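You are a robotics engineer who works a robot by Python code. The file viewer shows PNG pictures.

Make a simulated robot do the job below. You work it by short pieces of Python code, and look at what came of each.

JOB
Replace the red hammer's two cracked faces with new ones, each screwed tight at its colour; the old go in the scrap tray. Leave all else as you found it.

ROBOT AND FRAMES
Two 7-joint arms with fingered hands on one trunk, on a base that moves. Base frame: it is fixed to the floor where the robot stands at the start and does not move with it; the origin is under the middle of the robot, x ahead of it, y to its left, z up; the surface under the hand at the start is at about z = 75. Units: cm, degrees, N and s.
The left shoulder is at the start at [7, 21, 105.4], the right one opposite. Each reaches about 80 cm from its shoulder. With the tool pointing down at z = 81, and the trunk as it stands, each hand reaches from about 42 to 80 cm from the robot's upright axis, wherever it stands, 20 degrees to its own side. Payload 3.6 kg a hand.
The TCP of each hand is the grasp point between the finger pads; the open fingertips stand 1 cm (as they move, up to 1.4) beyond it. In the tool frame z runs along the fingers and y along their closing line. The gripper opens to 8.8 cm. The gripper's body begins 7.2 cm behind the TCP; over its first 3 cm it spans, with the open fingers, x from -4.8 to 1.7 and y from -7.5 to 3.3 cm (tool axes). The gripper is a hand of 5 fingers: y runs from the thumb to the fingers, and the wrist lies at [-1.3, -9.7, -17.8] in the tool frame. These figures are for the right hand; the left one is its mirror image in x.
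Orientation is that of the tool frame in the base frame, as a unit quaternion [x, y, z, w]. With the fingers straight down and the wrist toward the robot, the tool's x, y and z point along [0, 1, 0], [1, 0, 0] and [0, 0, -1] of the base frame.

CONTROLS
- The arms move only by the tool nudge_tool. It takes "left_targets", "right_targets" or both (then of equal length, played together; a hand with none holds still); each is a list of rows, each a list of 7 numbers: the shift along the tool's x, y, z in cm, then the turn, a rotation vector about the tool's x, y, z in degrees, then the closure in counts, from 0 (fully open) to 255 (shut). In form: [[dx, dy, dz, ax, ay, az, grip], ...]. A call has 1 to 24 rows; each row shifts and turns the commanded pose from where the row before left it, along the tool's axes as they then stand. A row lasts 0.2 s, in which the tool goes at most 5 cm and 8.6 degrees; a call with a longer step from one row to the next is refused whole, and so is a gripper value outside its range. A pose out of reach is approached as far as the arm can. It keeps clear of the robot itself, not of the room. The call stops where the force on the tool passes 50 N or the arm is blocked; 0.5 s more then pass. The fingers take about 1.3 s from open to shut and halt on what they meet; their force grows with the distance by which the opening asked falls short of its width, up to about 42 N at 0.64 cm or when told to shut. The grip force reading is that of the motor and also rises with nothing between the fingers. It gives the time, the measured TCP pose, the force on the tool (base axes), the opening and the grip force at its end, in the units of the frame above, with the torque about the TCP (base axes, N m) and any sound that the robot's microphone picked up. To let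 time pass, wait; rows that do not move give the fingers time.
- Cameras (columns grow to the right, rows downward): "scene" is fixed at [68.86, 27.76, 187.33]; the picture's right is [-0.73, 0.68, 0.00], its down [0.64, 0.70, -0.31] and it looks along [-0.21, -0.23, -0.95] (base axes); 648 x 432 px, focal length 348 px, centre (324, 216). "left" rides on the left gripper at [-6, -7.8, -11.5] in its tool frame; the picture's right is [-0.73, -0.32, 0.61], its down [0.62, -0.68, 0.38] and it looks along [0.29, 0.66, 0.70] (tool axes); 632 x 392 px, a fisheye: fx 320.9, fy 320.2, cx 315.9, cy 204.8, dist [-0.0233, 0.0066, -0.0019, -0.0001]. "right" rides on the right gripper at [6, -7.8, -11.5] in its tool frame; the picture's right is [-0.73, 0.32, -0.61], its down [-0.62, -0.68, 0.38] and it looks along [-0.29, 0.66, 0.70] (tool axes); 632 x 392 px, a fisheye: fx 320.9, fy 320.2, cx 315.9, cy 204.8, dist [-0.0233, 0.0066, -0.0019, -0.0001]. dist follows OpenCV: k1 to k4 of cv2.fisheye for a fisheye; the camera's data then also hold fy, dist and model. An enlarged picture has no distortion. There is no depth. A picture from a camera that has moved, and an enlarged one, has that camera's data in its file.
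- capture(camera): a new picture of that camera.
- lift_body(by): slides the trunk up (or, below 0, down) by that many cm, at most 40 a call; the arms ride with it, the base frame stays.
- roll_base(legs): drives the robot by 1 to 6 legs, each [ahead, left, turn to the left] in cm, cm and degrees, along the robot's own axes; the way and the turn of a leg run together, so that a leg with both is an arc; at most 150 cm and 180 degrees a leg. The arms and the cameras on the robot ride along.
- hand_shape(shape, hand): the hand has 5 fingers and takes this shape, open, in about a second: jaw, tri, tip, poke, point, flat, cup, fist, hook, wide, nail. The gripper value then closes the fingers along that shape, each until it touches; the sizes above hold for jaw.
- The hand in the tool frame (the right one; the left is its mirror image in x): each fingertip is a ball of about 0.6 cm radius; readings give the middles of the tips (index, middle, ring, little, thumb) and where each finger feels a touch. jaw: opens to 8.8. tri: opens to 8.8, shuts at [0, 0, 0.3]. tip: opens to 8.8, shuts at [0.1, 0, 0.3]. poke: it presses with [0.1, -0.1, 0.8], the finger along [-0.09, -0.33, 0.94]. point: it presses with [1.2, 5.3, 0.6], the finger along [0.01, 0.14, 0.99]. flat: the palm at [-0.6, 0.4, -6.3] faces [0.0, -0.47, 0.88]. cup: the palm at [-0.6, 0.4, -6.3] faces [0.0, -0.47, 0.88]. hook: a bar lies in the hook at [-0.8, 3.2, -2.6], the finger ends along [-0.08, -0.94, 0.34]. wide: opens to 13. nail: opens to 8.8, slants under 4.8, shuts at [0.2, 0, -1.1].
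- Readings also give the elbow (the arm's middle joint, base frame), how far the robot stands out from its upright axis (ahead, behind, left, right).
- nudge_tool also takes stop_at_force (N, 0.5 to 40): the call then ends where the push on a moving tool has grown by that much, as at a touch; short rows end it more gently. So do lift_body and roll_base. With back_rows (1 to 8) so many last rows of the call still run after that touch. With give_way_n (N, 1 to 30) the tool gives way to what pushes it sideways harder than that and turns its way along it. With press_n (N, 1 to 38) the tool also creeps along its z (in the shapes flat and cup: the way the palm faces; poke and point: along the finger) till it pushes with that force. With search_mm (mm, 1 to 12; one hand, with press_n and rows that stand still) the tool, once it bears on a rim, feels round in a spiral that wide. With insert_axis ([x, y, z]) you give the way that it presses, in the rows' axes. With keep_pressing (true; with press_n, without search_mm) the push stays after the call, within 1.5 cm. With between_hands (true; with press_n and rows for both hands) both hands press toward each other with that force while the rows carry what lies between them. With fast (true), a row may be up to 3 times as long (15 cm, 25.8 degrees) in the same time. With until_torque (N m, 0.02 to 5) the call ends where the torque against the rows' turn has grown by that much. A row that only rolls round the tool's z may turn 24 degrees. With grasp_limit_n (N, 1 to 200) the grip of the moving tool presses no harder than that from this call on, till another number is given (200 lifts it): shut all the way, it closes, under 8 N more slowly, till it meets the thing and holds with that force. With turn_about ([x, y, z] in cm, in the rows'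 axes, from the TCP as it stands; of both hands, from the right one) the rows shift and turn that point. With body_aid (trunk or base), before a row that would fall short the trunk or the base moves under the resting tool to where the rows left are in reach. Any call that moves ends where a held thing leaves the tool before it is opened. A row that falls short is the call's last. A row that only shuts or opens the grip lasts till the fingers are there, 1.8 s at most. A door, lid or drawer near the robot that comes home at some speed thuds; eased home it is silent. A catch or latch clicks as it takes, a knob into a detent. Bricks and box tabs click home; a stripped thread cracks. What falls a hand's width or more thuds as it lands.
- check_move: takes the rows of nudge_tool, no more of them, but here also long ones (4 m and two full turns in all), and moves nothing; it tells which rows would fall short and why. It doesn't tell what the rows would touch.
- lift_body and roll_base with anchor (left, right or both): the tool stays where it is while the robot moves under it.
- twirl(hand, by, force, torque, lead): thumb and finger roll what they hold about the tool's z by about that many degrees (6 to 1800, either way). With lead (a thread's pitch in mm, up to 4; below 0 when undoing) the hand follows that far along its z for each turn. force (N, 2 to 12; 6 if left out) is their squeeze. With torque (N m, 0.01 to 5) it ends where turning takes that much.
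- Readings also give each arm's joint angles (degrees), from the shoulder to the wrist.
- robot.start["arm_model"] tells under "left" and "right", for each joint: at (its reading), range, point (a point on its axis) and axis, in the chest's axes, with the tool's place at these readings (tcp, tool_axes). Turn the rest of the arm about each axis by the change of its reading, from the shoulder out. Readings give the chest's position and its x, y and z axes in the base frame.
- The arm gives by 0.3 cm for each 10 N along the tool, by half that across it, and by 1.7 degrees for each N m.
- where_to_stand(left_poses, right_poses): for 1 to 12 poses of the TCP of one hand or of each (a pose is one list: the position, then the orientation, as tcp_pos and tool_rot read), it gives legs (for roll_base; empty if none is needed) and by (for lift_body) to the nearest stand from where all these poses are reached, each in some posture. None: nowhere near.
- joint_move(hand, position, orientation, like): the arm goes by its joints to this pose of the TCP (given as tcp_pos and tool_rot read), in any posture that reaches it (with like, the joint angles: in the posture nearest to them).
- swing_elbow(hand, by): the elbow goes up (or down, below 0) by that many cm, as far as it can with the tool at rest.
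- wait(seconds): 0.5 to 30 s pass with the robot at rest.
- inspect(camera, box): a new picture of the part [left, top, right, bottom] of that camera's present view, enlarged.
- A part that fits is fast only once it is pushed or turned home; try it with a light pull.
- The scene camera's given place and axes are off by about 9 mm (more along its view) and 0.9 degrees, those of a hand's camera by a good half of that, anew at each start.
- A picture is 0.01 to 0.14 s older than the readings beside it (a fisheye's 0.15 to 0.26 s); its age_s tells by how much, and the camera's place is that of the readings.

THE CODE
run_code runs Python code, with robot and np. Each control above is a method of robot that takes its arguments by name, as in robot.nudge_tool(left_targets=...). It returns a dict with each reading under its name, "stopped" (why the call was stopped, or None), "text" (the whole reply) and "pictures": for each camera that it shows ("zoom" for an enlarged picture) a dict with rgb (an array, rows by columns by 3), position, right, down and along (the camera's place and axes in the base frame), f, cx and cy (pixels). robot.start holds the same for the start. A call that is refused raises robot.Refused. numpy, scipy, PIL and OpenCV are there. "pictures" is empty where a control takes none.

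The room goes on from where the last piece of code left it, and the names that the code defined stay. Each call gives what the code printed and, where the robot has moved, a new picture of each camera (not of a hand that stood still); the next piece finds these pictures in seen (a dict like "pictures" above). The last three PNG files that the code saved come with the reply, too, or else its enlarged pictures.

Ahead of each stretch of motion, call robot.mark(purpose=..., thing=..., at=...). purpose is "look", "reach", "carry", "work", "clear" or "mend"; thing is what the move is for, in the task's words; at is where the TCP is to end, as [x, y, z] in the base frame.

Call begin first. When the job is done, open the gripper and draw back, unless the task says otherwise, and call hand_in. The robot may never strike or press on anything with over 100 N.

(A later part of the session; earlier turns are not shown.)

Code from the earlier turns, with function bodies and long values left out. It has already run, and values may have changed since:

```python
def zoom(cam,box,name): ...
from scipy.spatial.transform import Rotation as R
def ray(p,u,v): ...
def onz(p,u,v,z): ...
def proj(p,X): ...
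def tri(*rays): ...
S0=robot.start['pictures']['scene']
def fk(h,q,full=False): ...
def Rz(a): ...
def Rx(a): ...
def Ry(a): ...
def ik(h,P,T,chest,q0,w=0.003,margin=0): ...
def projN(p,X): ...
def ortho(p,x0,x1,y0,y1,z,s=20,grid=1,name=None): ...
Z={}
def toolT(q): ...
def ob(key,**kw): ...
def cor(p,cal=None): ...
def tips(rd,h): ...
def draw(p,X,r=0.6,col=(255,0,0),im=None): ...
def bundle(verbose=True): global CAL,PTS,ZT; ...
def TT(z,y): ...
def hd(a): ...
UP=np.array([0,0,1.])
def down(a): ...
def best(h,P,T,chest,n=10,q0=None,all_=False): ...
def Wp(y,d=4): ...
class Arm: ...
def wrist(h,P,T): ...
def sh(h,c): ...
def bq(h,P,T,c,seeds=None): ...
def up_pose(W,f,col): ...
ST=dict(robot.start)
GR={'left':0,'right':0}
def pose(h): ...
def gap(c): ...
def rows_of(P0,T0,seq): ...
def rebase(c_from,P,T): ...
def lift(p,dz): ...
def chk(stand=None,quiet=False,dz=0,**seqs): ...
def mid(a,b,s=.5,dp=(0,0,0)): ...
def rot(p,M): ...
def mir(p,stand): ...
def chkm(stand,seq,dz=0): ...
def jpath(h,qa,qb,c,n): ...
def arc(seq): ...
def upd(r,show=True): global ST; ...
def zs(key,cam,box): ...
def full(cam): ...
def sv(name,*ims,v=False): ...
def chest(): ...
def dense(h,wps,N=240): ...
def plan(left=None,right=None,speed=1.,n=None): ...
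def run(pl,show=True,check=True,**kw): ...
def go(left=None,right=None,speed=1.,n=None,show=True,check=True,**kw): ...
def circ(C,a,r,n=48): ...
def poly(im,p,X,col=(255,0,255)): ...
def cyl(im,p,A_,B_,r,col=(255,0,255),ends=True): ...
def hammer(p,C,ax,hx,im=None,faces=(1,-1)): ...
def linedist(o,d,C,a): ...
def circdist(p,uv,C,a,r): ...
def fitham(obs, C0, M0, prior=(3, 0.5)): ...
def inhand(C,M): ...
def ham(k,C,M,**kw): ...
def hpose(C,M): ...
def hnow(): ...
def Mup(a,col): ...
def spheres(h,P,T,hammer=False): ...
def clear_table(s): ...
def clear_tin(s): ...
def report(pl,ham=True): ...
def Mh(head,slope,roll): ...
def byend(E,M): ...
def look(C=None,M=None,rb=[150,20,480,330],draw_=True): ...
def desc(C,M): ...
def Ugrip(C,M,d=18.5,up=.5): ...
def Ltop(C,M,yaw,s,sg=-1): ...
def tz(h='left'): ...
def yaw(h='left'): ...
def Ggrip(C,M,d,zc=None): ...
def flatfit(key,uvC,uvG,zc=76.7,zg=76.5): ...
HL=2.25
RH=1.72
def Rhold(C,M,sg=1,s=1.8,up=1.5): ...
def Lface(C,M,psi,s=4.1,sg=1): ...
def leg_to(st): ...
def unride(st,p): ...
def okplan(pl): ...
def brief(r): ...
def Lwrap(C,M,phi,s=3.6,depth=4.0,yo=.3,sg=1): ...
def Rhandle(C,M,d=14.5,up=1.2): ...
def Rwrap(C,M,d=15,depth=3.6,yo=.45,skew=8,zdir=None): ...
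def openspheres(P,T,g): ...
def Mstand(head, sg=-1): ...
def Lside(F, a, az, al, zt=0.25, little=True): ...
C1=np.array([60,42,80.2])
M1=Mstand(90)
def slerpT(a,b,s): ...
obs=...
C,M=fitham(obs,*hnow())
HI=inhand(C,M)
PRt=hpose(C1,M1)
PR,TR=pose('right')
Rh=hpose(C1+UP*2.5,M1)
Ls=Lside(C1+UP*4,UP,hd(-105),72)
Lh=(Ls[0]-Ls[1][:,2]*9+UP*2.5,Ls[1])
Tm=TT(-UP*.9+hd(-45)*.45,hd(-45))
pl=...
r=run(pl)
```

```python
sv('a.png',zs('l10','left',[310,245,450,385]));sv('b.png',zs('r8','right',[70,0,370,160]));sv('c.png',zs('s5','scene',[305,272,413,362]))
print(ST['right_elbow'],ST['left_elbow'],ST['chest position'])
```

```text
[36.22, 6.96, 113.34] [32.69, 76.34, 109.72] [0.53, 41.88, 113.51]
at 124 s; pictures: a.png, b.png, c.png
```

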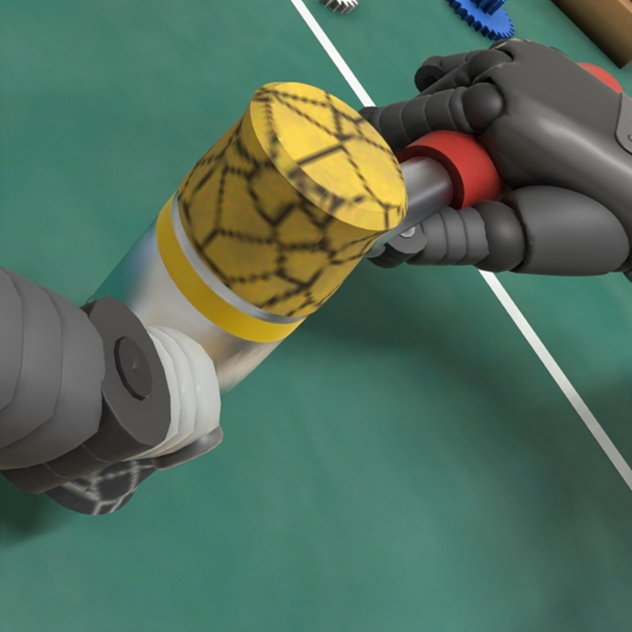

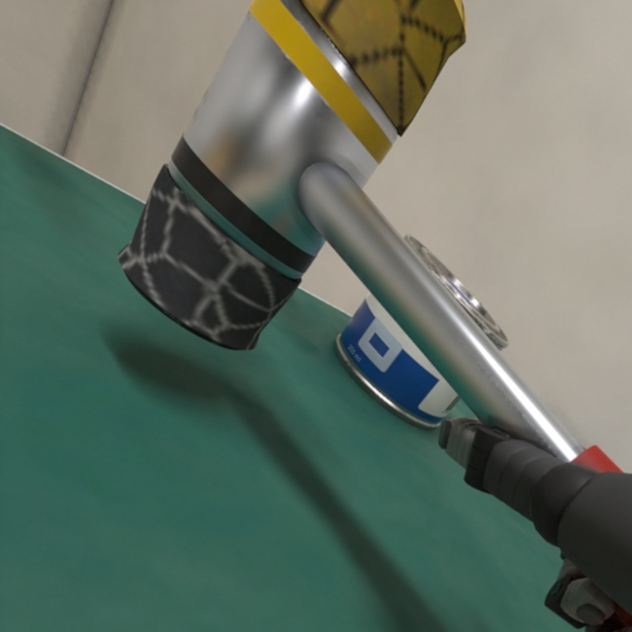

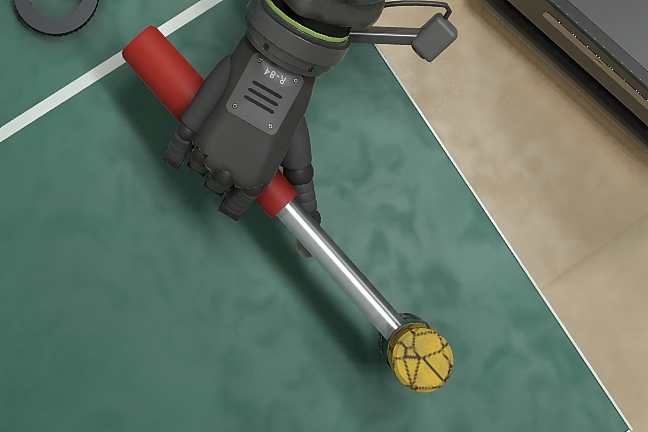

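```python
obs=[('l10','head',[(158,222),(130,255),(100,290),(298,325),(265,360),(235,387)]),('l10',('circ',-HL,RH),[(178,205),(195,255),(235,293),(290,318)]),('l10','shaft',[(412,225),(440,207)]),
('r8','head',[(250,12),(215,75),(188,130),(392,145),(368,180),(320,250)]),('r8',('circ',HL,RH),[(168,165),(200,212),(250,256),(298,279)]),('r8',('circ',-HL,RH),[(305,8),(350,65),(398,132)]),
('r8','shaft',[(365,195),(450,295),(575,442),(335,252),(400,325),(470,408)]),
('s5','shaft',[(300,210),(350,262),(398,315),(285,225),(335,278),(378,328)]),('s5',('pt',(0,-5.2,0)),[(422,360)])]
C,M=fitham(obs,*hnow());HI=inhand(C,M);print(HI);print(C,M)
sv('a.png',ham('r8',C,M),ham('l10',C,M));sv('b.png',ham('s5',C,M))
qR=ST['right_joint angles']
for head in(80,90,100,110):
    PRt=hpose(C1,Mstand(head));print(head,PRt[0],bq('right',*PRt,chest(),seeds=[qR]),chk(quiet=True,right=[PRt]))
```

```text
fit rms 0.07 max 0.2
(array([13.88,  5.11, -3.83]), array([[ 0.95,  0.05,  0.31],
       [ 0.3 , -0.47, -0.83],
       [ 0.1 ,  0.88, -0.46]]))
[60.31 42.16 82.63] [[-0.01 -0.09 -1.  ]
 [ 1.   -0.01 -0.01]
 [-0.01 -1.    0.09]]
80 [59.34 27.59 75.14] [(2, [48, 48, -86, 99, 162, 50, -86], [28.0, 2.0, 98.0])] right hand would fall short: row 1 (row 1: joint 3, 5 at its end (1 is at the shoulder); short by 1.6 cm and 6.0 degrees; another posture of the arm reaches the last pose; with body_aid the robot looks for a place from which the rows are in reach)
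90 [61.85 27.7  75.14] [(7, [67, 46, -109, 91, 157, 38, -69], [32.0, 3.0, 104.0])] every row is in reach
100 [64.31 28.24 75.14] [(21, [70, 44, -112, 82, 143, 23, -56], [33.0, 4.0, 104.0])] every row is in reach
110 [66.63 29.19 75.14] [(54, [60, 41, -93, 69, 78, 4, -6], [32.0, 5.0, 101.0])] every row is in reach
at 124 s; pictures: scene, a.png, b.png
```

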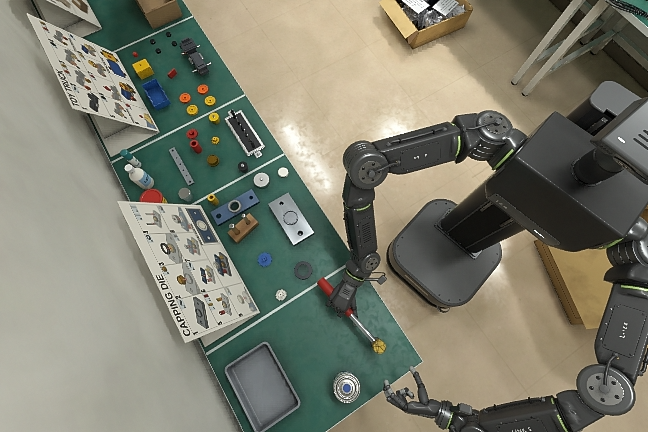

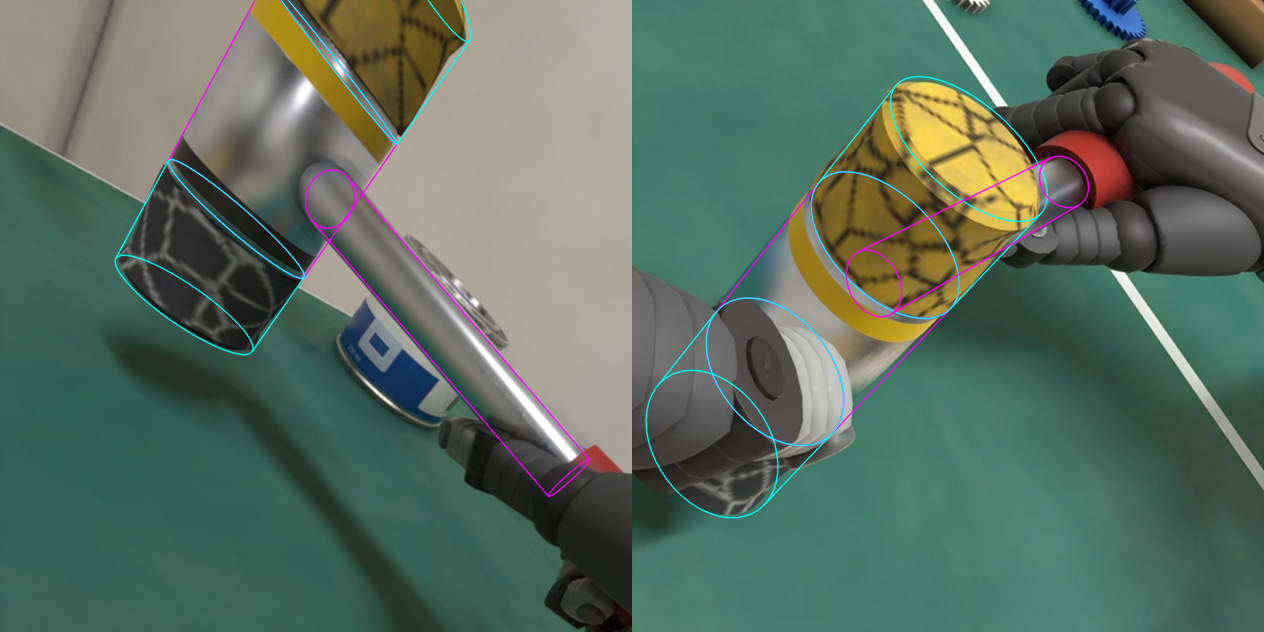

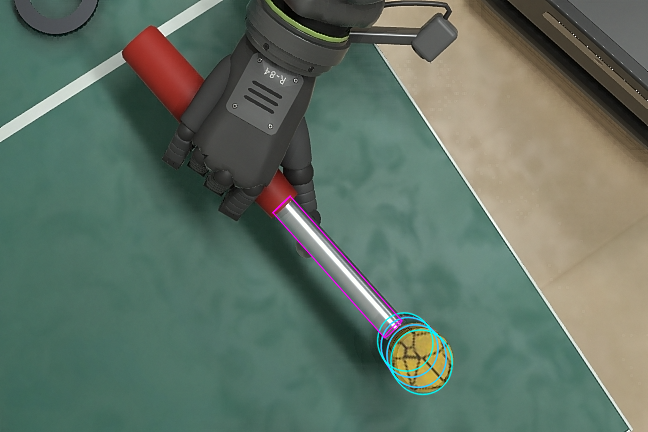

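```python
C1=np.array([60,42,80.15]);M1=Mstand(100)
Rt=hpose(C1,M1)
Ls=Lside(C1+UP*3.9,UP,hd(-95),72)
Lp=(Ls[0]-Ls[1][:,2]*3.5,Ls[1])
pl=plan(right=[(*mid(pose('right'),Rt,.8)[:2],255),(*Rt,255)],left=[(*Lp,gap(6))],speed=.35)
report(pl);print(okplan(pl))
robot.mark(purpose='carry',thing='red hammer',at=list(map(float,Rt[0])))
r=run(pl);print(r['right_touch'],r['right_fingertips'],r['left_fingertips'])
C,M=hnow();print(C,M)
def views(C=None,M=None,hw=75,s=3.0):
    if C is None:C,M=hnow()
    Lp=full('left');uv=projN(cor(Lp),C-M[:,1]*s);u,v=int(np.clip(uv[0],hw,632-hw)),int(np.clip(uv[1],hw,392-hw))
    zs('l10','left',[u-hw,v-hw,u+hw,v+hw]);zs('r8','right',[70,0,370,160])
    uv=projN(cor(S0),C-M[:,0]*6);u,v=int(uv[0]),int(min(uv[1],395));zs('s5','scene',[u-54,v-36,u+54,v+36])
    sv('a.png',ham('r8',C,M),ham('l10',C,M));sv('b.png',ham('s5',C,M));sv('c.png',Z['r8']['rgb'],Z['l10']['rgb'])
views(hw=90,s=1.5)
```

```text
rows 6
table [ 1.3  0.9  0.4 -0.1 -0.6 -0.7]
tin   [8.7 8.7 8.2 7.7 7.4 7.3]
hands [5.6 4.5 3.5 2.4 1.4 1. ]
every row is in reach
t 126.3 stopped: None
   right_touch [[0.89, 2.1, -5.39], [-0.87, -0.82, -5.07], [-2.21, -1.3, -5.16], [-3.6, -0.55, -4.41], [4.17, 1.12, -4.71]]
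   left joints allow a turn about the tool's z of [50.0, -40.0]
   right joints allow a turn about the tool's z of [20.0, -10.0]
  left [60.2  45.53 85.15] F [0.9, -0.2, 0.3] M [0.03, -0.03, -0.01] gap 6.18 gf 0.0 q [75, 28, -112, 71, 44, 22, 114]
  right [64.29 28.24 75.25] F [0.0, 0.4, -5.3] M [-0.23, -0.11, 0.0] gap 0.48 gf 42.1 q [78, 41, -125, 83, 140, 28, -45]
[[0.89, 2.1, -5.39], [-0.87, -0.82, -5.07], [-2.21, -1.3, -5.16], [-3.6, -0.55, -4.41], [4.17, 1.12, -4.71]] [[0.69, -0.23, -4.21], [-0.74, -1.01, -4.89], [-2.1, -1.52, -5.09], [-3.57, -0.64, -4.19], [5.81, 2.39, -2.97]] [[-0.81, 3.57, 0.38], [0.77, 3.59, 0.23], [2.06, -0.61, -4.6], [2.99, -0.67, -5.17], [0.01, -3.69, 0.37]]
[60.06 42.03 80.31] [[-0.17 -0.   -0.99]
 [ 0.99 -0.   -0.17]
 [ 0.   -1.    0.  ]]
at 126 s; pictures: scene, right, left, a.png, b.png, c.png
```

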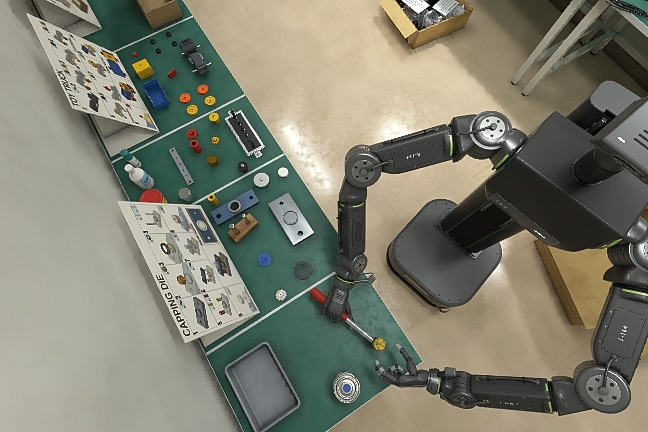

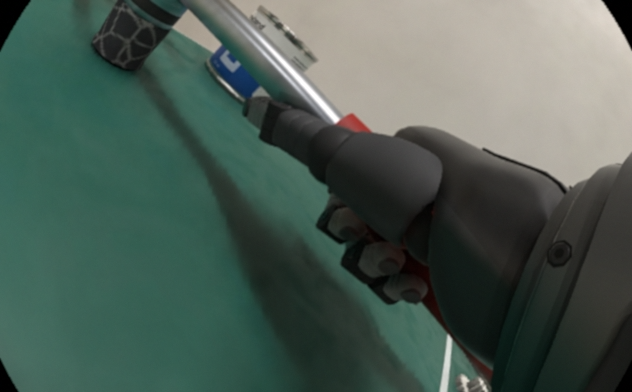

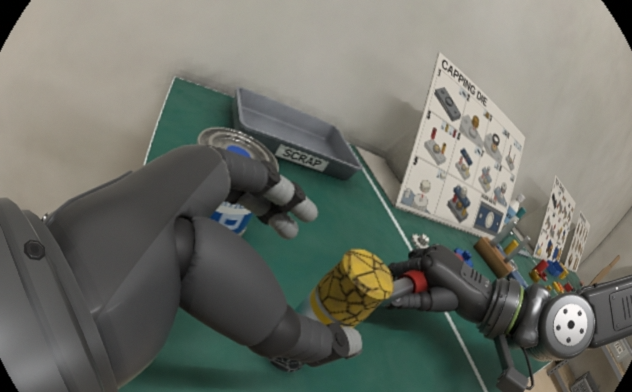

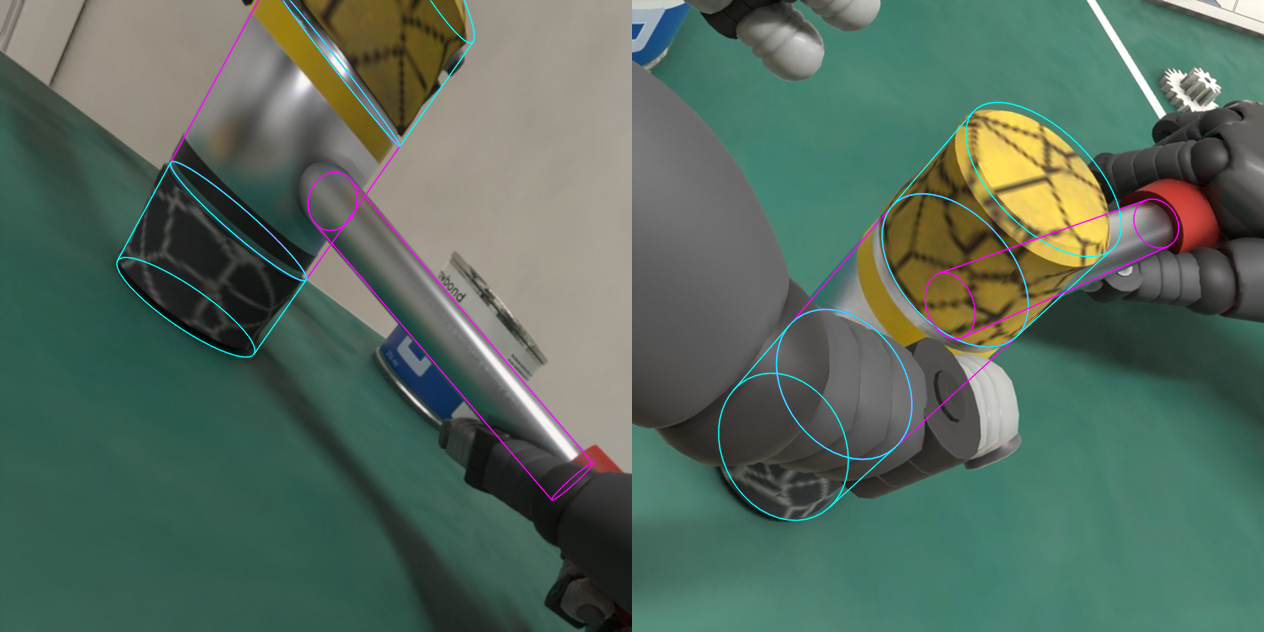

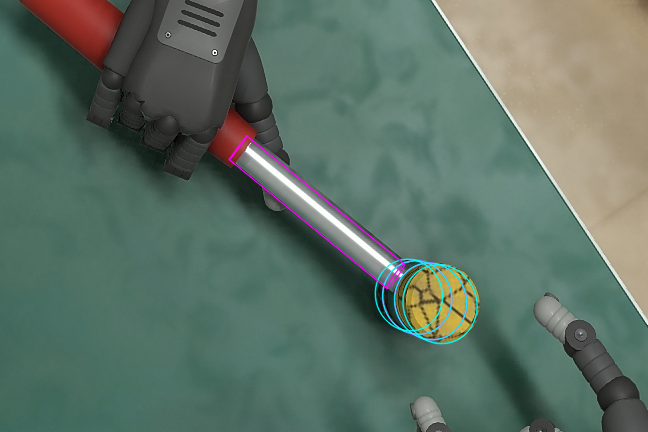

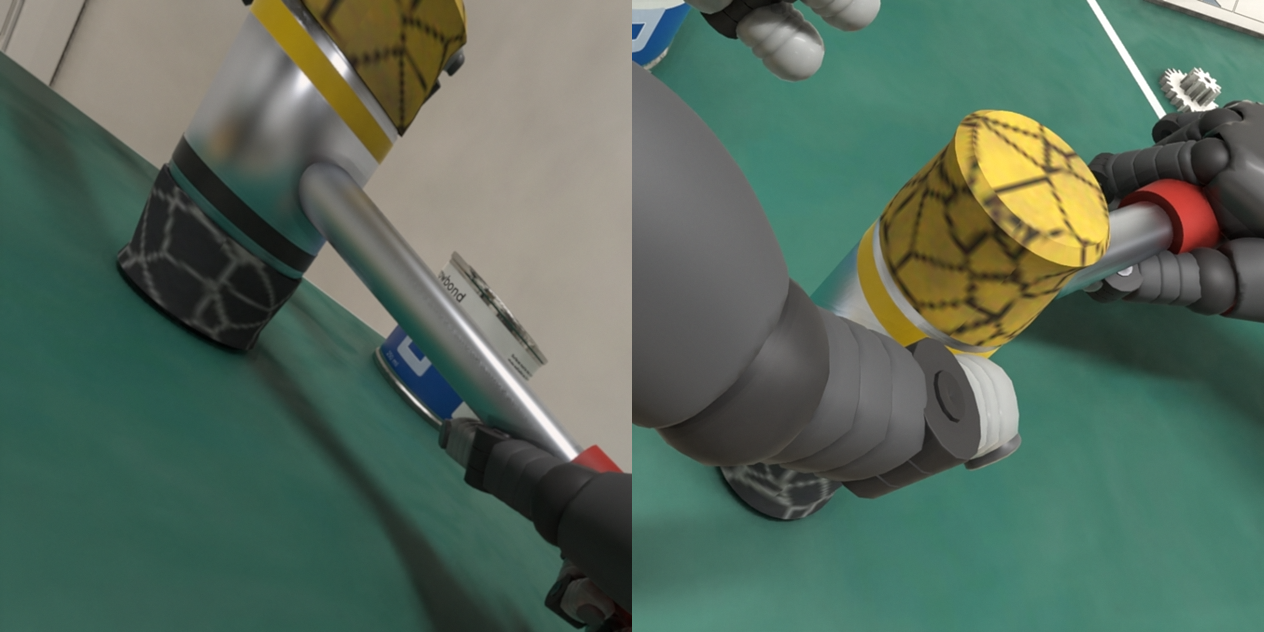

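```python
PR,TR=pose('right');C,M=hnow()
Cw=C+[-.05,.03,-.2]
Ls=Lside(Cw+UP*3.7,UP,hd(-95),72,zt=.3)
pl=plan(left=[(*Ls,gap(4.6))],right=[(PR+[0,0,-.3],TR,255)],speed=.4)
robot.mark(purpose='reach',thing='cracked yellow face',at=list(map(float,Ls[0])))
r=run(pl,grasp_limit_n=200)
print('err',pose('left')[0]-Ls[0],r['left_touch'])
if np.linalg.norm(pose('left')[0]-Ls[0])<.25:
    r=upd(robot.nudge_tool(left_targets=[[0,0,0,0,0,0,255],[0,0,0,0,0,0,255]]));GR['left']=255
    print(r['left_fingertips'])
views(hw=80,s=3)
```

```text
t 127.6 stopped: None
   right_touch [[0.87, 2.14, -5.46], [-0.77, -0.69, -5.23], [-2.23, -1.35, -5.18], [-3.62, -0.65, -4.36], [4.22, 1.08, -4.68]]
   left joints allow a turn about the tool's z of [40.0, -40.0]
   right joints allow a turn about the tool's z of [20.0, -10.0]
  left [60.17 42.51 83.96] F [-0.5, -0.3, 0.2] M [0.03, 0.01, -0.06] gap 4.59 gf 0.0 q [71, 25, -108, 68, 45, 20, 111]
  right [64.12 28.25 75.05] F [0.6, -1.3, -4.3] M [-0.02, -0.05, -0.07] gap 0.48 gf 41.7 q [78, 41, -125, 82, 140, 28, -44]
Traceback (most recent call last):
  File "code94", line 8, in <module>
    print('err',pose('left')[0]-Ls[0],r['left_touch'])
                                      ~^^^^^^^^^^^^^^
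KeyError: 'left_touch'
at 128 s; pictures: scene, left
```

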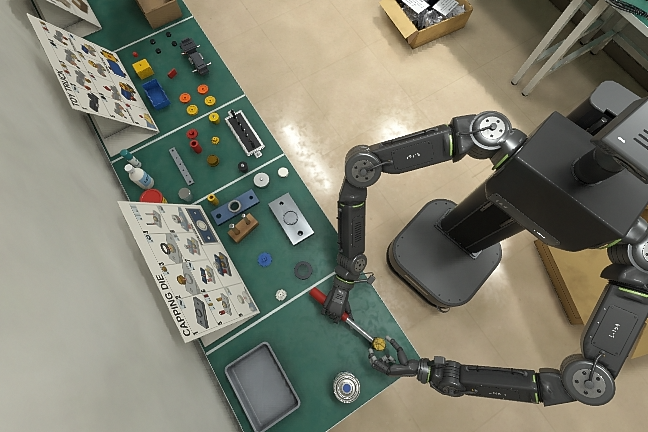

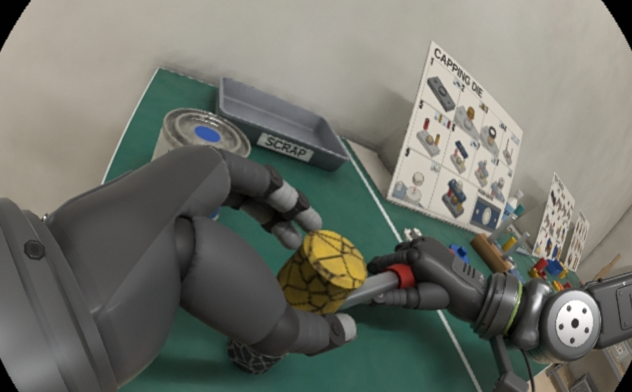

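```python
print('err',pose('left')[0]-Ls[0]);C,M=hnow();print(C,M[:,1])
tp=tips(ST,'left');print(tp,ST['left_fingertips'])
views(hw=80,s=3)
im=ham('l10',C,M);im=draw(cor(Z['l10']),tp[[0,1,4]],im=im);im2=draw(cor(Z['s5']),tp[[0,1,4]],im=ham('s5',C,M))
sv('a.png',im,im2)
```

```text
err [0.13 0.17 0.06]
[59.88 41.99 80.23] [-0.    0.01 -1.  ]
[[62.95 41.68 84.53]
 [63.05 42.16 83.18]
 [59.99 47.55 83.4 ]
 [59.97 48.39 82.62]
 [57.12 42.57 83.9 ]] [[-0.71, 2.84, 0.39], [0.72, 2.9, 0.34], [2.06, -0.61, -4.6], [3.05, -0.71, -5.16], [-0.02, -3.04, 0.2]]
at 128 s; pictures: b.png, c.png, a.png
```

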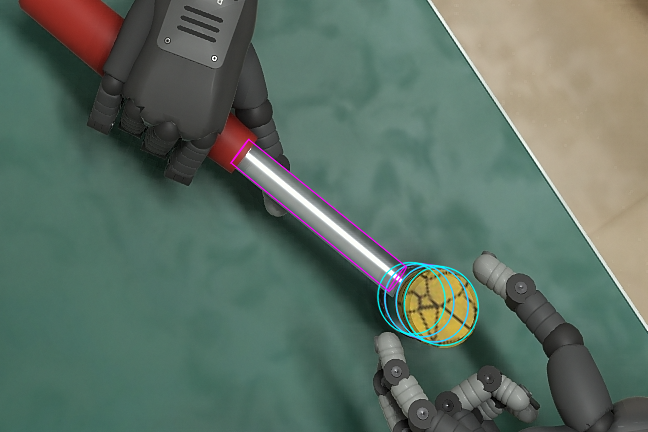

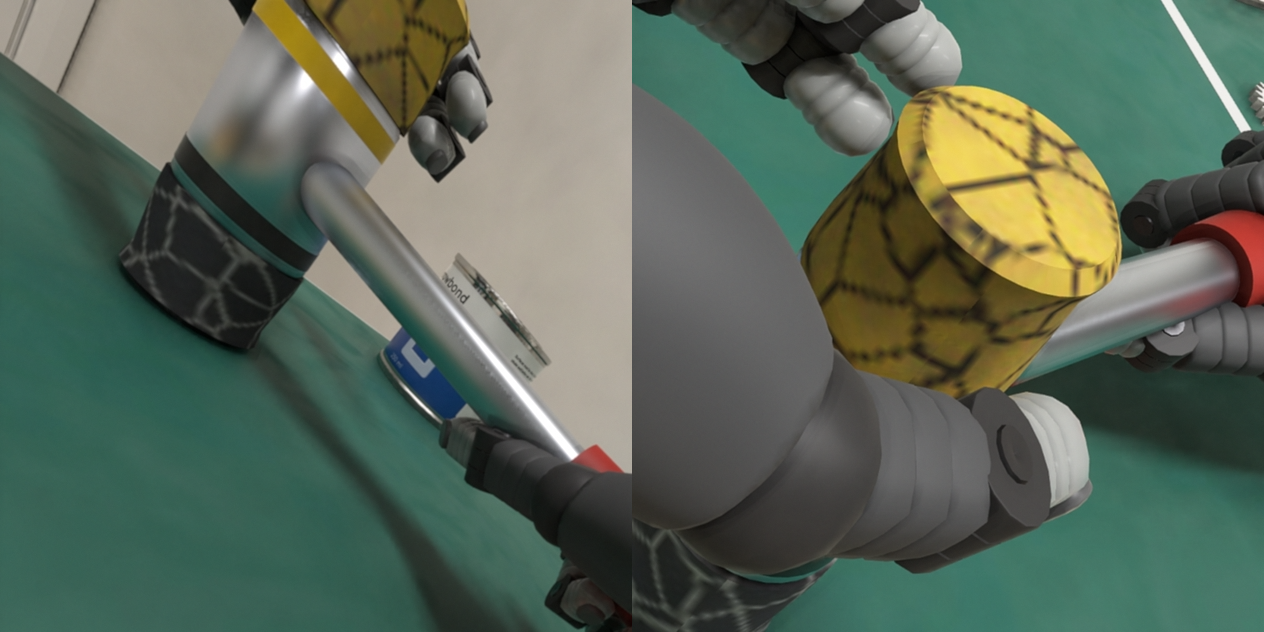

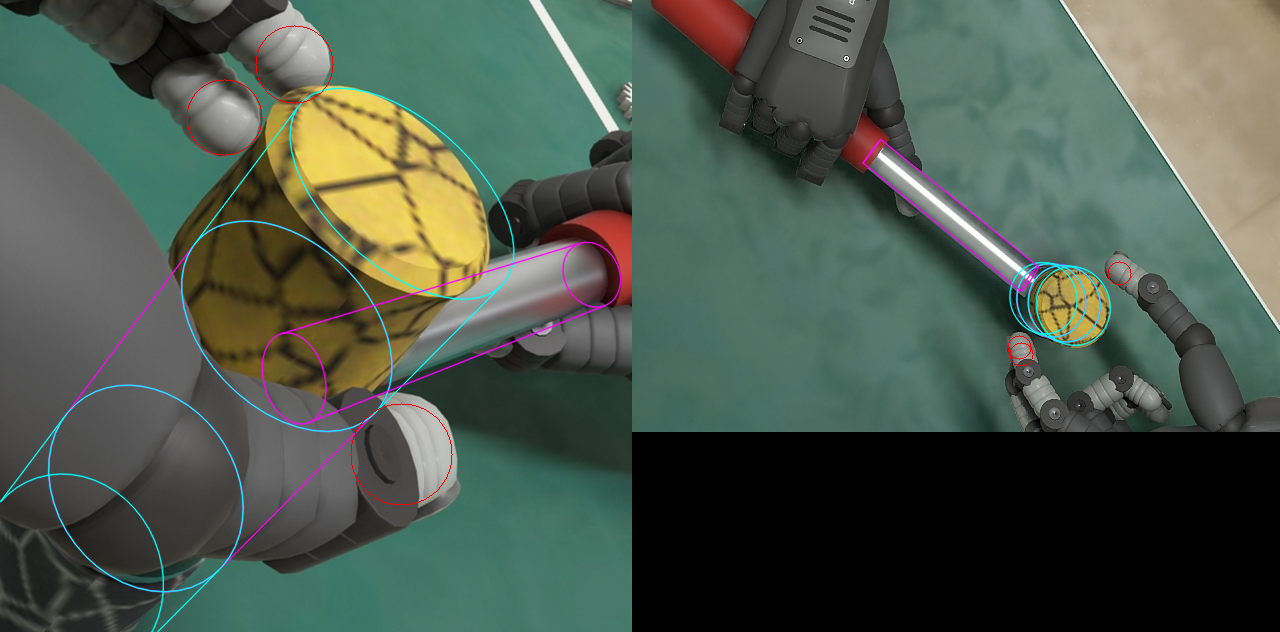

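```python
robot.mark(purpose='work',thing='cracked yellow face',at=list(map(float,pose('left')[0])))
r=upd(robot.nudge_tool(left_targets=[[0,0,0,0,0,0,255],[0,0,0,0,0,0,255]],grasp_limit_n=200));GR['left']=255
print(r['left_fingertips'],tips(ST,'left'))
views(hw=80,s=3)
```

```text
t 129.4 stopped: None
   left_mean force [-0.39, 0.3, -0.05]
   left_touch [[-0.95, 1.65, 0.3], [0.63, 1.61, 0.28], None, None, [-0.03, -1.8, 0.25]]
   right_mean force [1.17, -0.52, -3.41]
   right_touch [[0.92, 2.1, -5.41], [-0.78, -0.88, -5.08], [-2.2, -1.31, -5.11], [-3.69, -0.63, -4.45], [4.19, 1.12, -4.76]]
   left joints allow a turn about the tool's z of [40.0, -40.0]
  left [60.12 42.55 83.91] F [-0.6, 0.2, 0.0] M [0.06, 0.17, -0.15] gap 2.07 gf 42.1 q [72, 25, -109, 68, 45, 20, 112]
  right [64.12 28.27 75.04] F [1.8, -1.3, -2.8] M [0.02, -0.12, 0.0] gap 0.48 gf 41.8 q [77, 41, -124, 82, 139, 27, -44]
[[-0.92, 1.9, 0.34], [0.55, 1.9, 0.28], [2.12, -0.55, -5.16], [3.04, -0.58, -5.73], [0.0, -2.13, 0.23]] [[61.96 41.78 84.67]
 [62.   42.29 83.29]
 [60.06 48.14 83.49]
 [60.1  48.96 82.79]
 [57.98 42.52 83.85]]
at 129 s; pictures: scene, left, a.png, b.png, c.png
```

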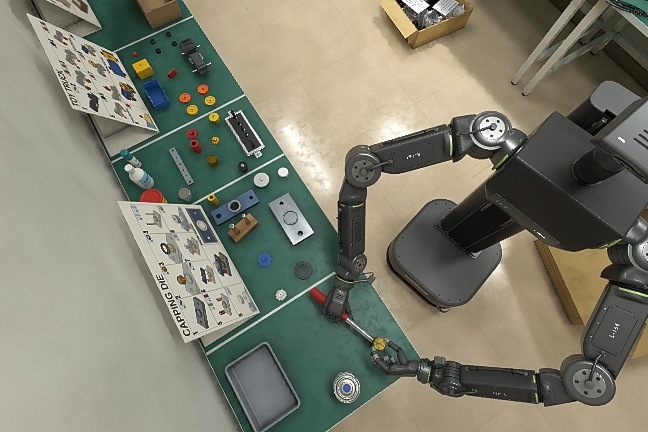

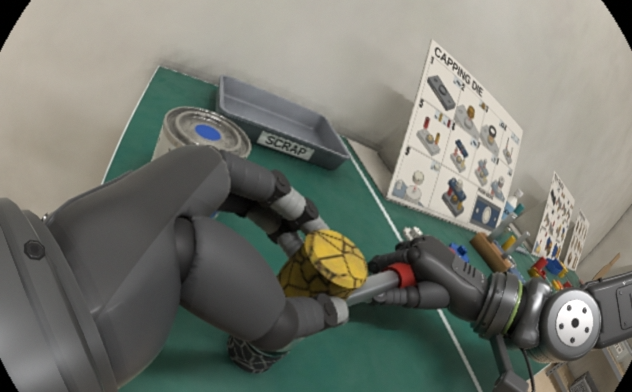

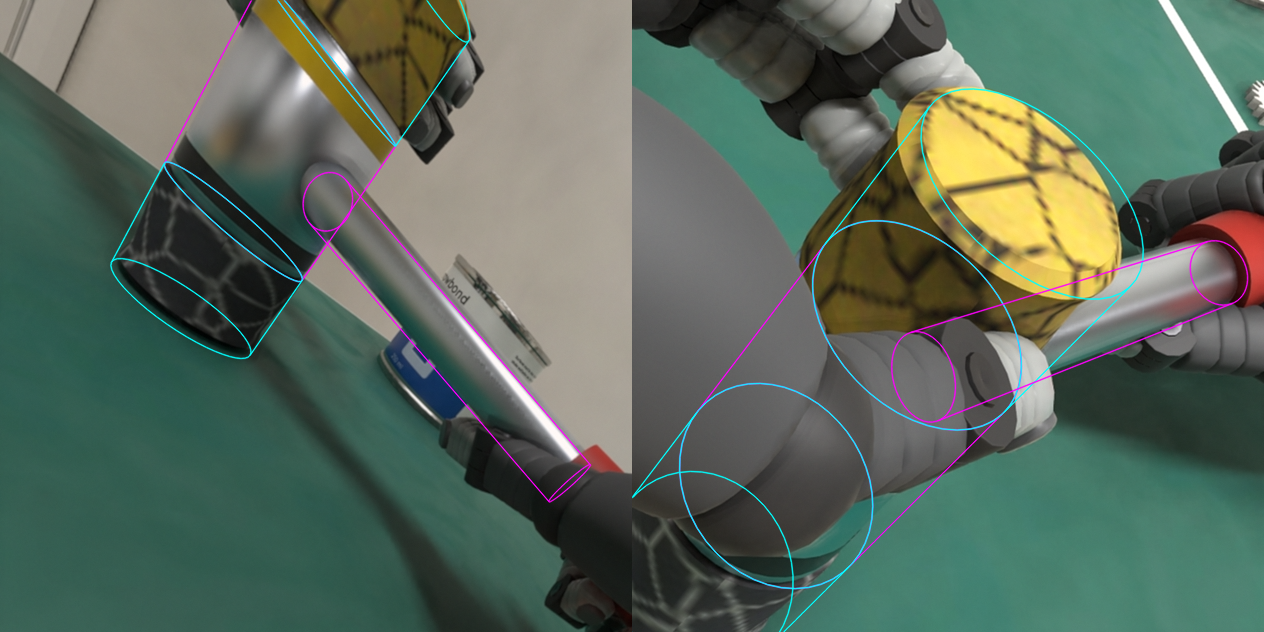

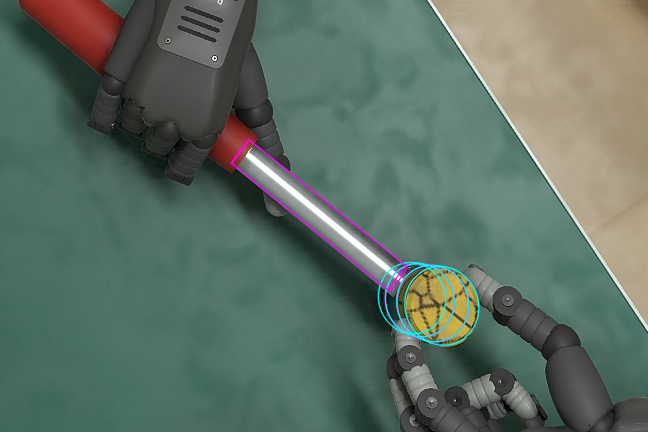

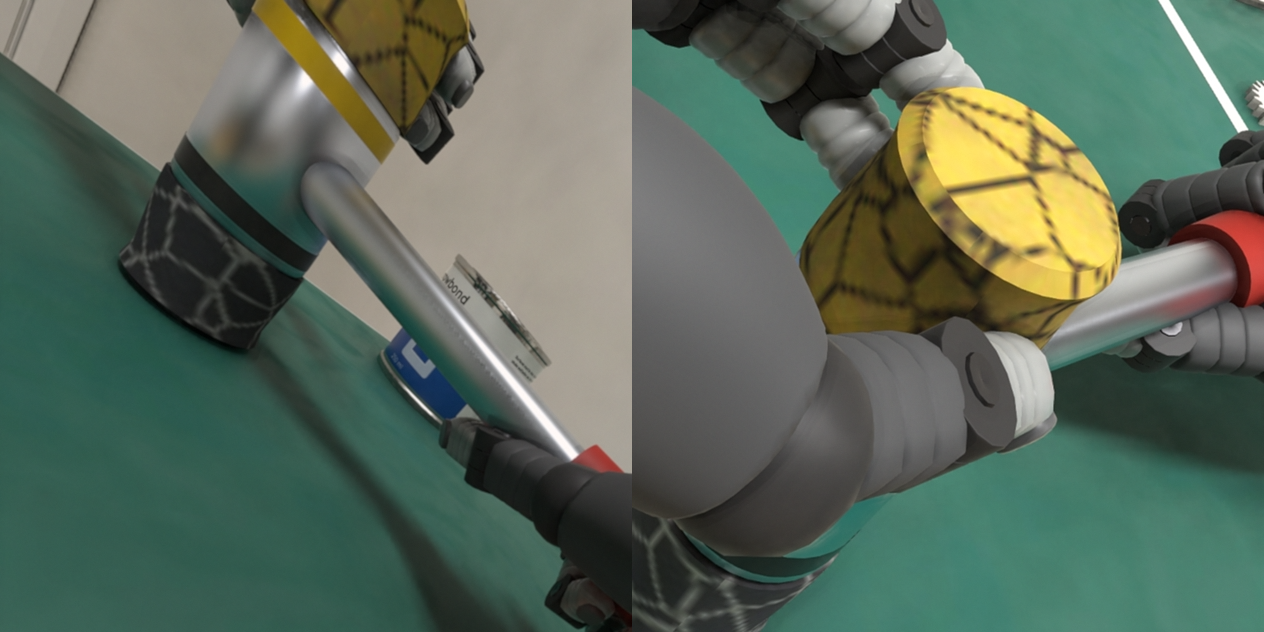

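```python
def axtorque(r,h,F0,a):
    Fm=np.array(r[h+'_force']);Mm=np.array(r[h+'_ft_torque']);P=np.array(r[h+'_tcp_pos'])
    return float((Mm+np.cross(P-F0,Fm)/100)@a)
def turnrows(h,F0,a,deg,n,g,lead=0,P0=None):
    P,T=pose(h) if P0 is None else P0;out=[]
    for k in range(1,n+1):
        D=R.from_rotvec(a*np.radians(deg*k/n)).as_matrix();out.append((F0+D@(P-F0)+a*lead*deg*k/n/360,D@T,g))
    return out
tp=tips(ST,'left');F0=(tp[4]+(tp[0]+tp[1])/2)/2;print(F0)
s0=zs('s6','scene',[362,330,398,360]);L0=pose('left')
for k in range(1,4):
    seq=turnrows('left',F0,UP,7*k,3*k,255,P0=L0)[-3:]
    r=run({'left':seq},show=False)
    print(k,r['stopped'],'tq L %.2f R %.2f'%(axtorque(r,'left',F0,UP),axtorque(r,'right',F0,UP)),'F',r['left_force'],r['right_force'],np.array(r['left_fingertips'])[[0,1,4]].tolist(),r['left_finger_force'],[v for k_,v in r.items() if 'sound' in k_ or 'hear' in k_])
    if r['stopped'] or np.linalg.norm(r['left_force'])>10:break
s1=zs('s6','scene',[362,330,398,360]);sv('a.png',s0,s1)
```

```text
[59.98 42.28 83.92]
1 None tq L -0.32 R 0.25 F [-3.1, 1.3, -0.6] [2.0, -1.2, -4.4] [[-0.92, 1.9, 0.34], [0.55, 1.9, 0.28], [0.0, -2.13, 0.23]] 42.7 []
2 None tq L -0.30 R 0.32 F [-3.4, -0.1, -0.2] [2.4, -0.2, -3.2] [[-0.92, 1.89, 0.41], [0.71, 1.95, 0.31], [-0.18, -2.01, 0.16]] 41.6 []
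3 None tq L -0.22 R 0.21 F [-1.7, 0.7, -0.6] [1.2, 0.4, -1.9] [[-0.92, 1.89, 0.41], [0.71, 1.95, 0.31], [-0.18, -2.01, 0.16]] 42.1 []
at 133 s; pictures: scene, left, a.png
```

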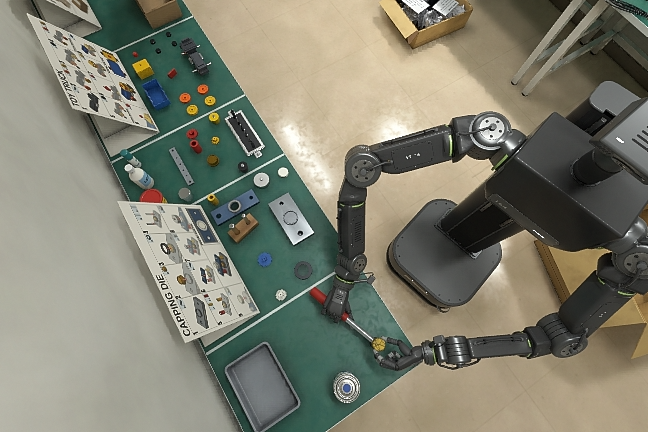

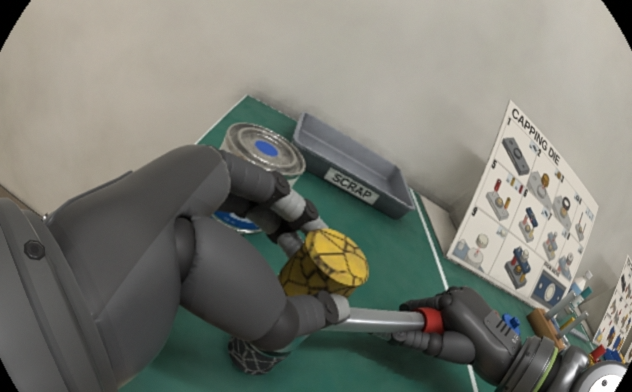

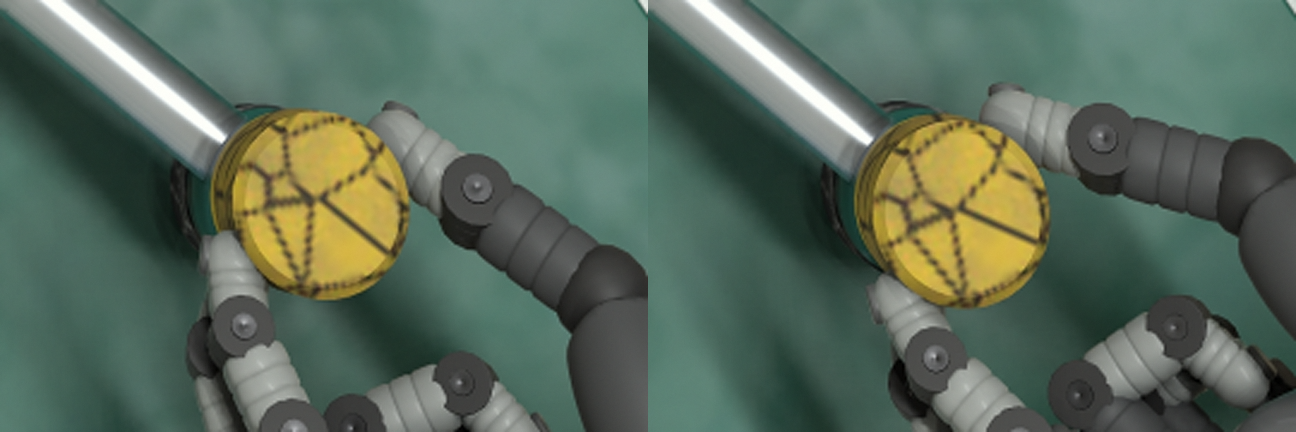

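```python
for k in range(4,7):
    seq=turnrows('left',F0,UP,21+12*(k-3),7+4*(k-3),255,P0=L0,lead=.15)[-3:]
    r=run({'left':seq},show=False)
    tq=axtorque(r,'left',F0,UP)
    print(21+12*(k-3),r['stopped'],'tq L %.2f R %.2f'%(tq,axtorque(r,'right',F0,UP)),'F',r['left_force'],r['right_force'],np.array(r['left_fingertips'])[[0,1,4]].tolist(),r['left_finger_force'],np.round(r['left_joint angles']))
    if r['stopped'] or np.linalg.norm(r['left_force'])>10 or abs(tq)<.06:break
s2=zs('s6','scene',[362,330,398,360]);sv('a.png',s1,s2)
```

```text
33 None tq L -0.04 R 0.13 F [-0.7, -1.5, 0.2] [0.7, 1.3, -1.6] [[-0.77, 1.92, 0.31], [0.68, 1.85, 0.31], [-0.18, -2.01, 0.16]] 42.5 [ 18.   6. -32.  91.   5. -27.  89.]
at 135 s; pictures: scene, left, a.png
```

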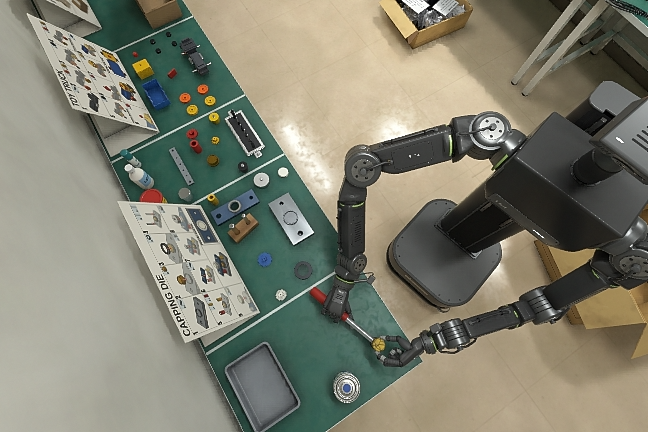

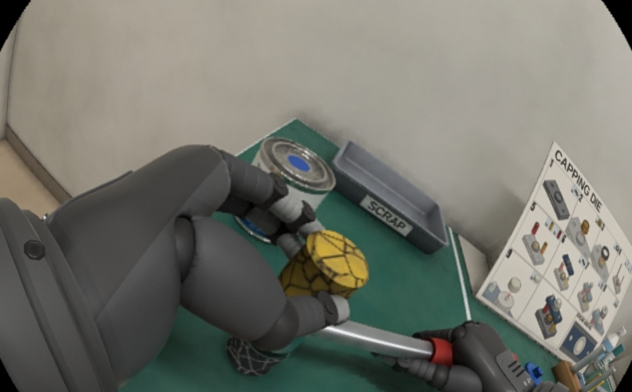

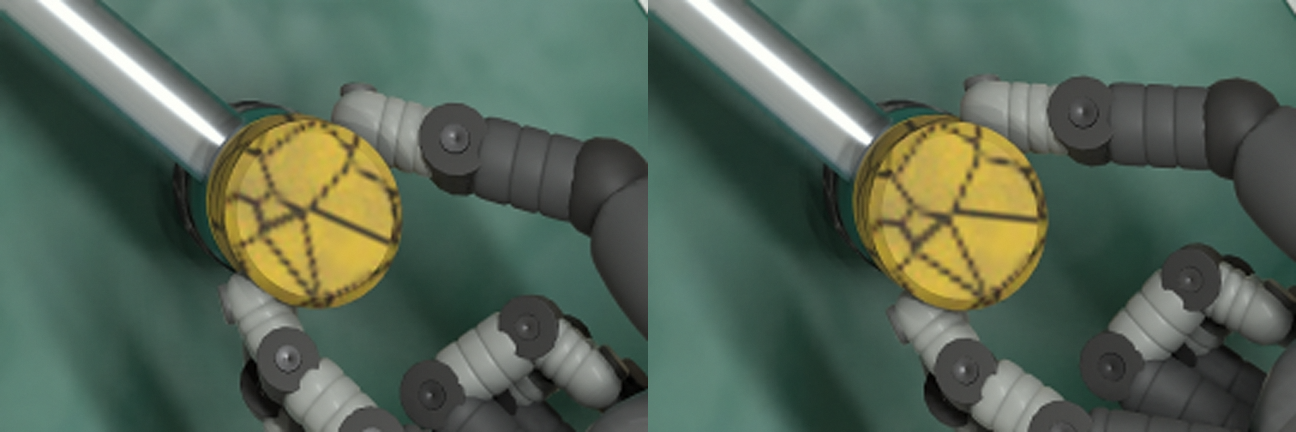

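```python
tp=tips(ST,'left');F1=(tp[4]+(tp[0]+tp[1])/2)/2;print(F1)
for az in(-62,-75,-90,-105):
    Lt=Lside(np.array([F1[0],F1[1],84.0]),UP,hd(az),0,zt=.3)
    pl=plan(left=[(*Lt,gap(4.8))],speed=.9);print(az,len(pl['left']),okplan(pl),bq('left',*Lt,chest())[:2])
```

```text
[60.07 42.28 84.21]
-62 12 every row is in reach [(13, [95, -5, -122, 68, -111, 68, -73], [36.0, 61.0, 115.0]), (12, [95, -5, -121, 68, 68, -69, 107], [36.0, 61.0, 114.0])]
-75 12 every row is in reach [(18, [94, 0, -119, 73, -118, 63, -82], [36.0, 63.0, 114.0]), (17, [93, 1, -117, 73, 61, -64, 97], [36.0, 64.0, 114.0])]
-90 12 every row is in reach [(25, [92, 6, -115, 77, -123, 56, -96], [36.0, 67.0, 113.0]), (23, [90, 7, -111, 77, 55, -58, 83], [36.0, 67.0, 112.0])]
-105 13 every row is in reach [(32, [89, 11, -110, 78, -123, 49, -114], [36.0, 69.0, 112.0]), (29, [86, 12, -105, 78, 55, -52, 64], [35.0, 69.0, 110.0])]
at 135 s; pictures: scene
```

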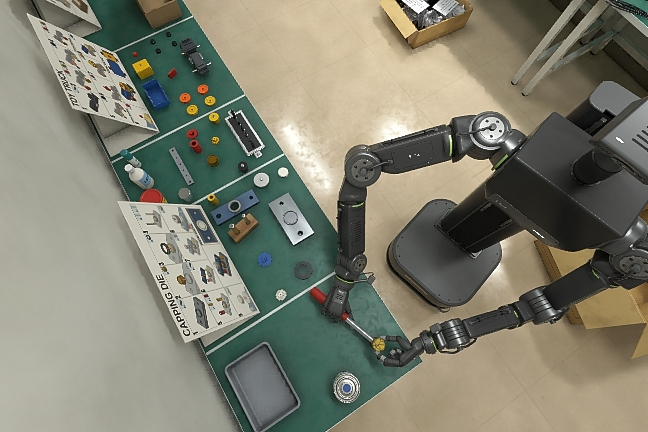

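```python
PL,TL=pose('left')
Lt=Lside(np.array([F1[0],F1[1],84.0]),UP,hd(-85),0,zt=.3)
robot.mark(purpose='reach',thing='cracked yellow face',at=list(map(float,Lt[0])))
r=upd(robot.nudge_tool(left_targets=[[0,0,0,0,0,0,gap(5.2)]]),False);GR['left']=gap(5.2)
r=go(left=[(Lt[0]+UP*2.2,Lt[1],gap(7))],speed=.95)
r=upd(robot.hand_shape(shape='tip',hand='left'),False);GR['left']=0
r=go(left=[(*Lt,gap(4.6))],speed=.9)
print(r['left_fingertips'],tips(ST,'left')[[0,4]],pose('left')[0]-Lt[0])
C,M=hnow();views(hw=80,s=3.5)
tp=tips(ST,'left');sv('a.png',draw(cor(Z['l10']),tp[[0,4]],im=ham('l10',C,M)),draw(cor(Z['r8']),tp[[0,4]],im=ham('r8',C,M)))
```

```text
t 140.6 stopped: None
   right_touch [[0.89, 2.13, -5.35], [-0.82, -0.95, -5.09], [-2.21, -1.37, -5.29], [-3.55, -0.71, -4.56], [4.21, 1.0, -4.68]]
   left joints allow a turn about the tool's z of [100.0, -60.0]
  left [60.03 42.17 86.46] F [-0.5, 0.2, -0.4] M [-0.01, 0.01, 0.0] gap 7.06 gf 0.1 q [68, 8, -76, 79, 32, -81, 68]
  right [64.09 28.25 75.02] F [-0.7, 0.5, -3.5] M [-0.05, -0.07, 0.01] gap 0.42 gf 42.0 q [78, 41, -125, 83, 140, 28, -45]
t 143.2 stopped: None
   right_touch [[0.87, 2.06, -5.57], [-0.78, -1.0, -5.06], [-2.24, -1.45, -5.26], [-3.58, -0.76, -4.56], [4.12, 1.12, -4.72]]
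   left joints allow a turn about the tool's z of [100.0, -60.0]
  left [60.07 42.37 84.35] F [-0.5, -0.3, 0.0] M [0.01, 0.02, 0.0] gap 4.35 gf 0.0 q [72, 9, -86, 77, 38, -76, 74]
  right [64.09 28.25 75.03] F [-0.1, 0.5, -4.0] M [-0.05, -0.1, 0.05] gap 0.42 gf 42.5 q [78, 41, -125, 83, 140, 28, -44]
[[-0.07, 2.81, 0.27], [0.65, -0.32, -3.89], [2.07, -0.62, -4.6], [3.07, -0.62, -5.29], [0.01, -2.69, 0.25]] [[62.87 42.55 84.07]
 [57.39 42.14 84.11]] [0.   0.09 0.05]
at 143 s; pictures: scene, left, b.png, c.png, a.png
```

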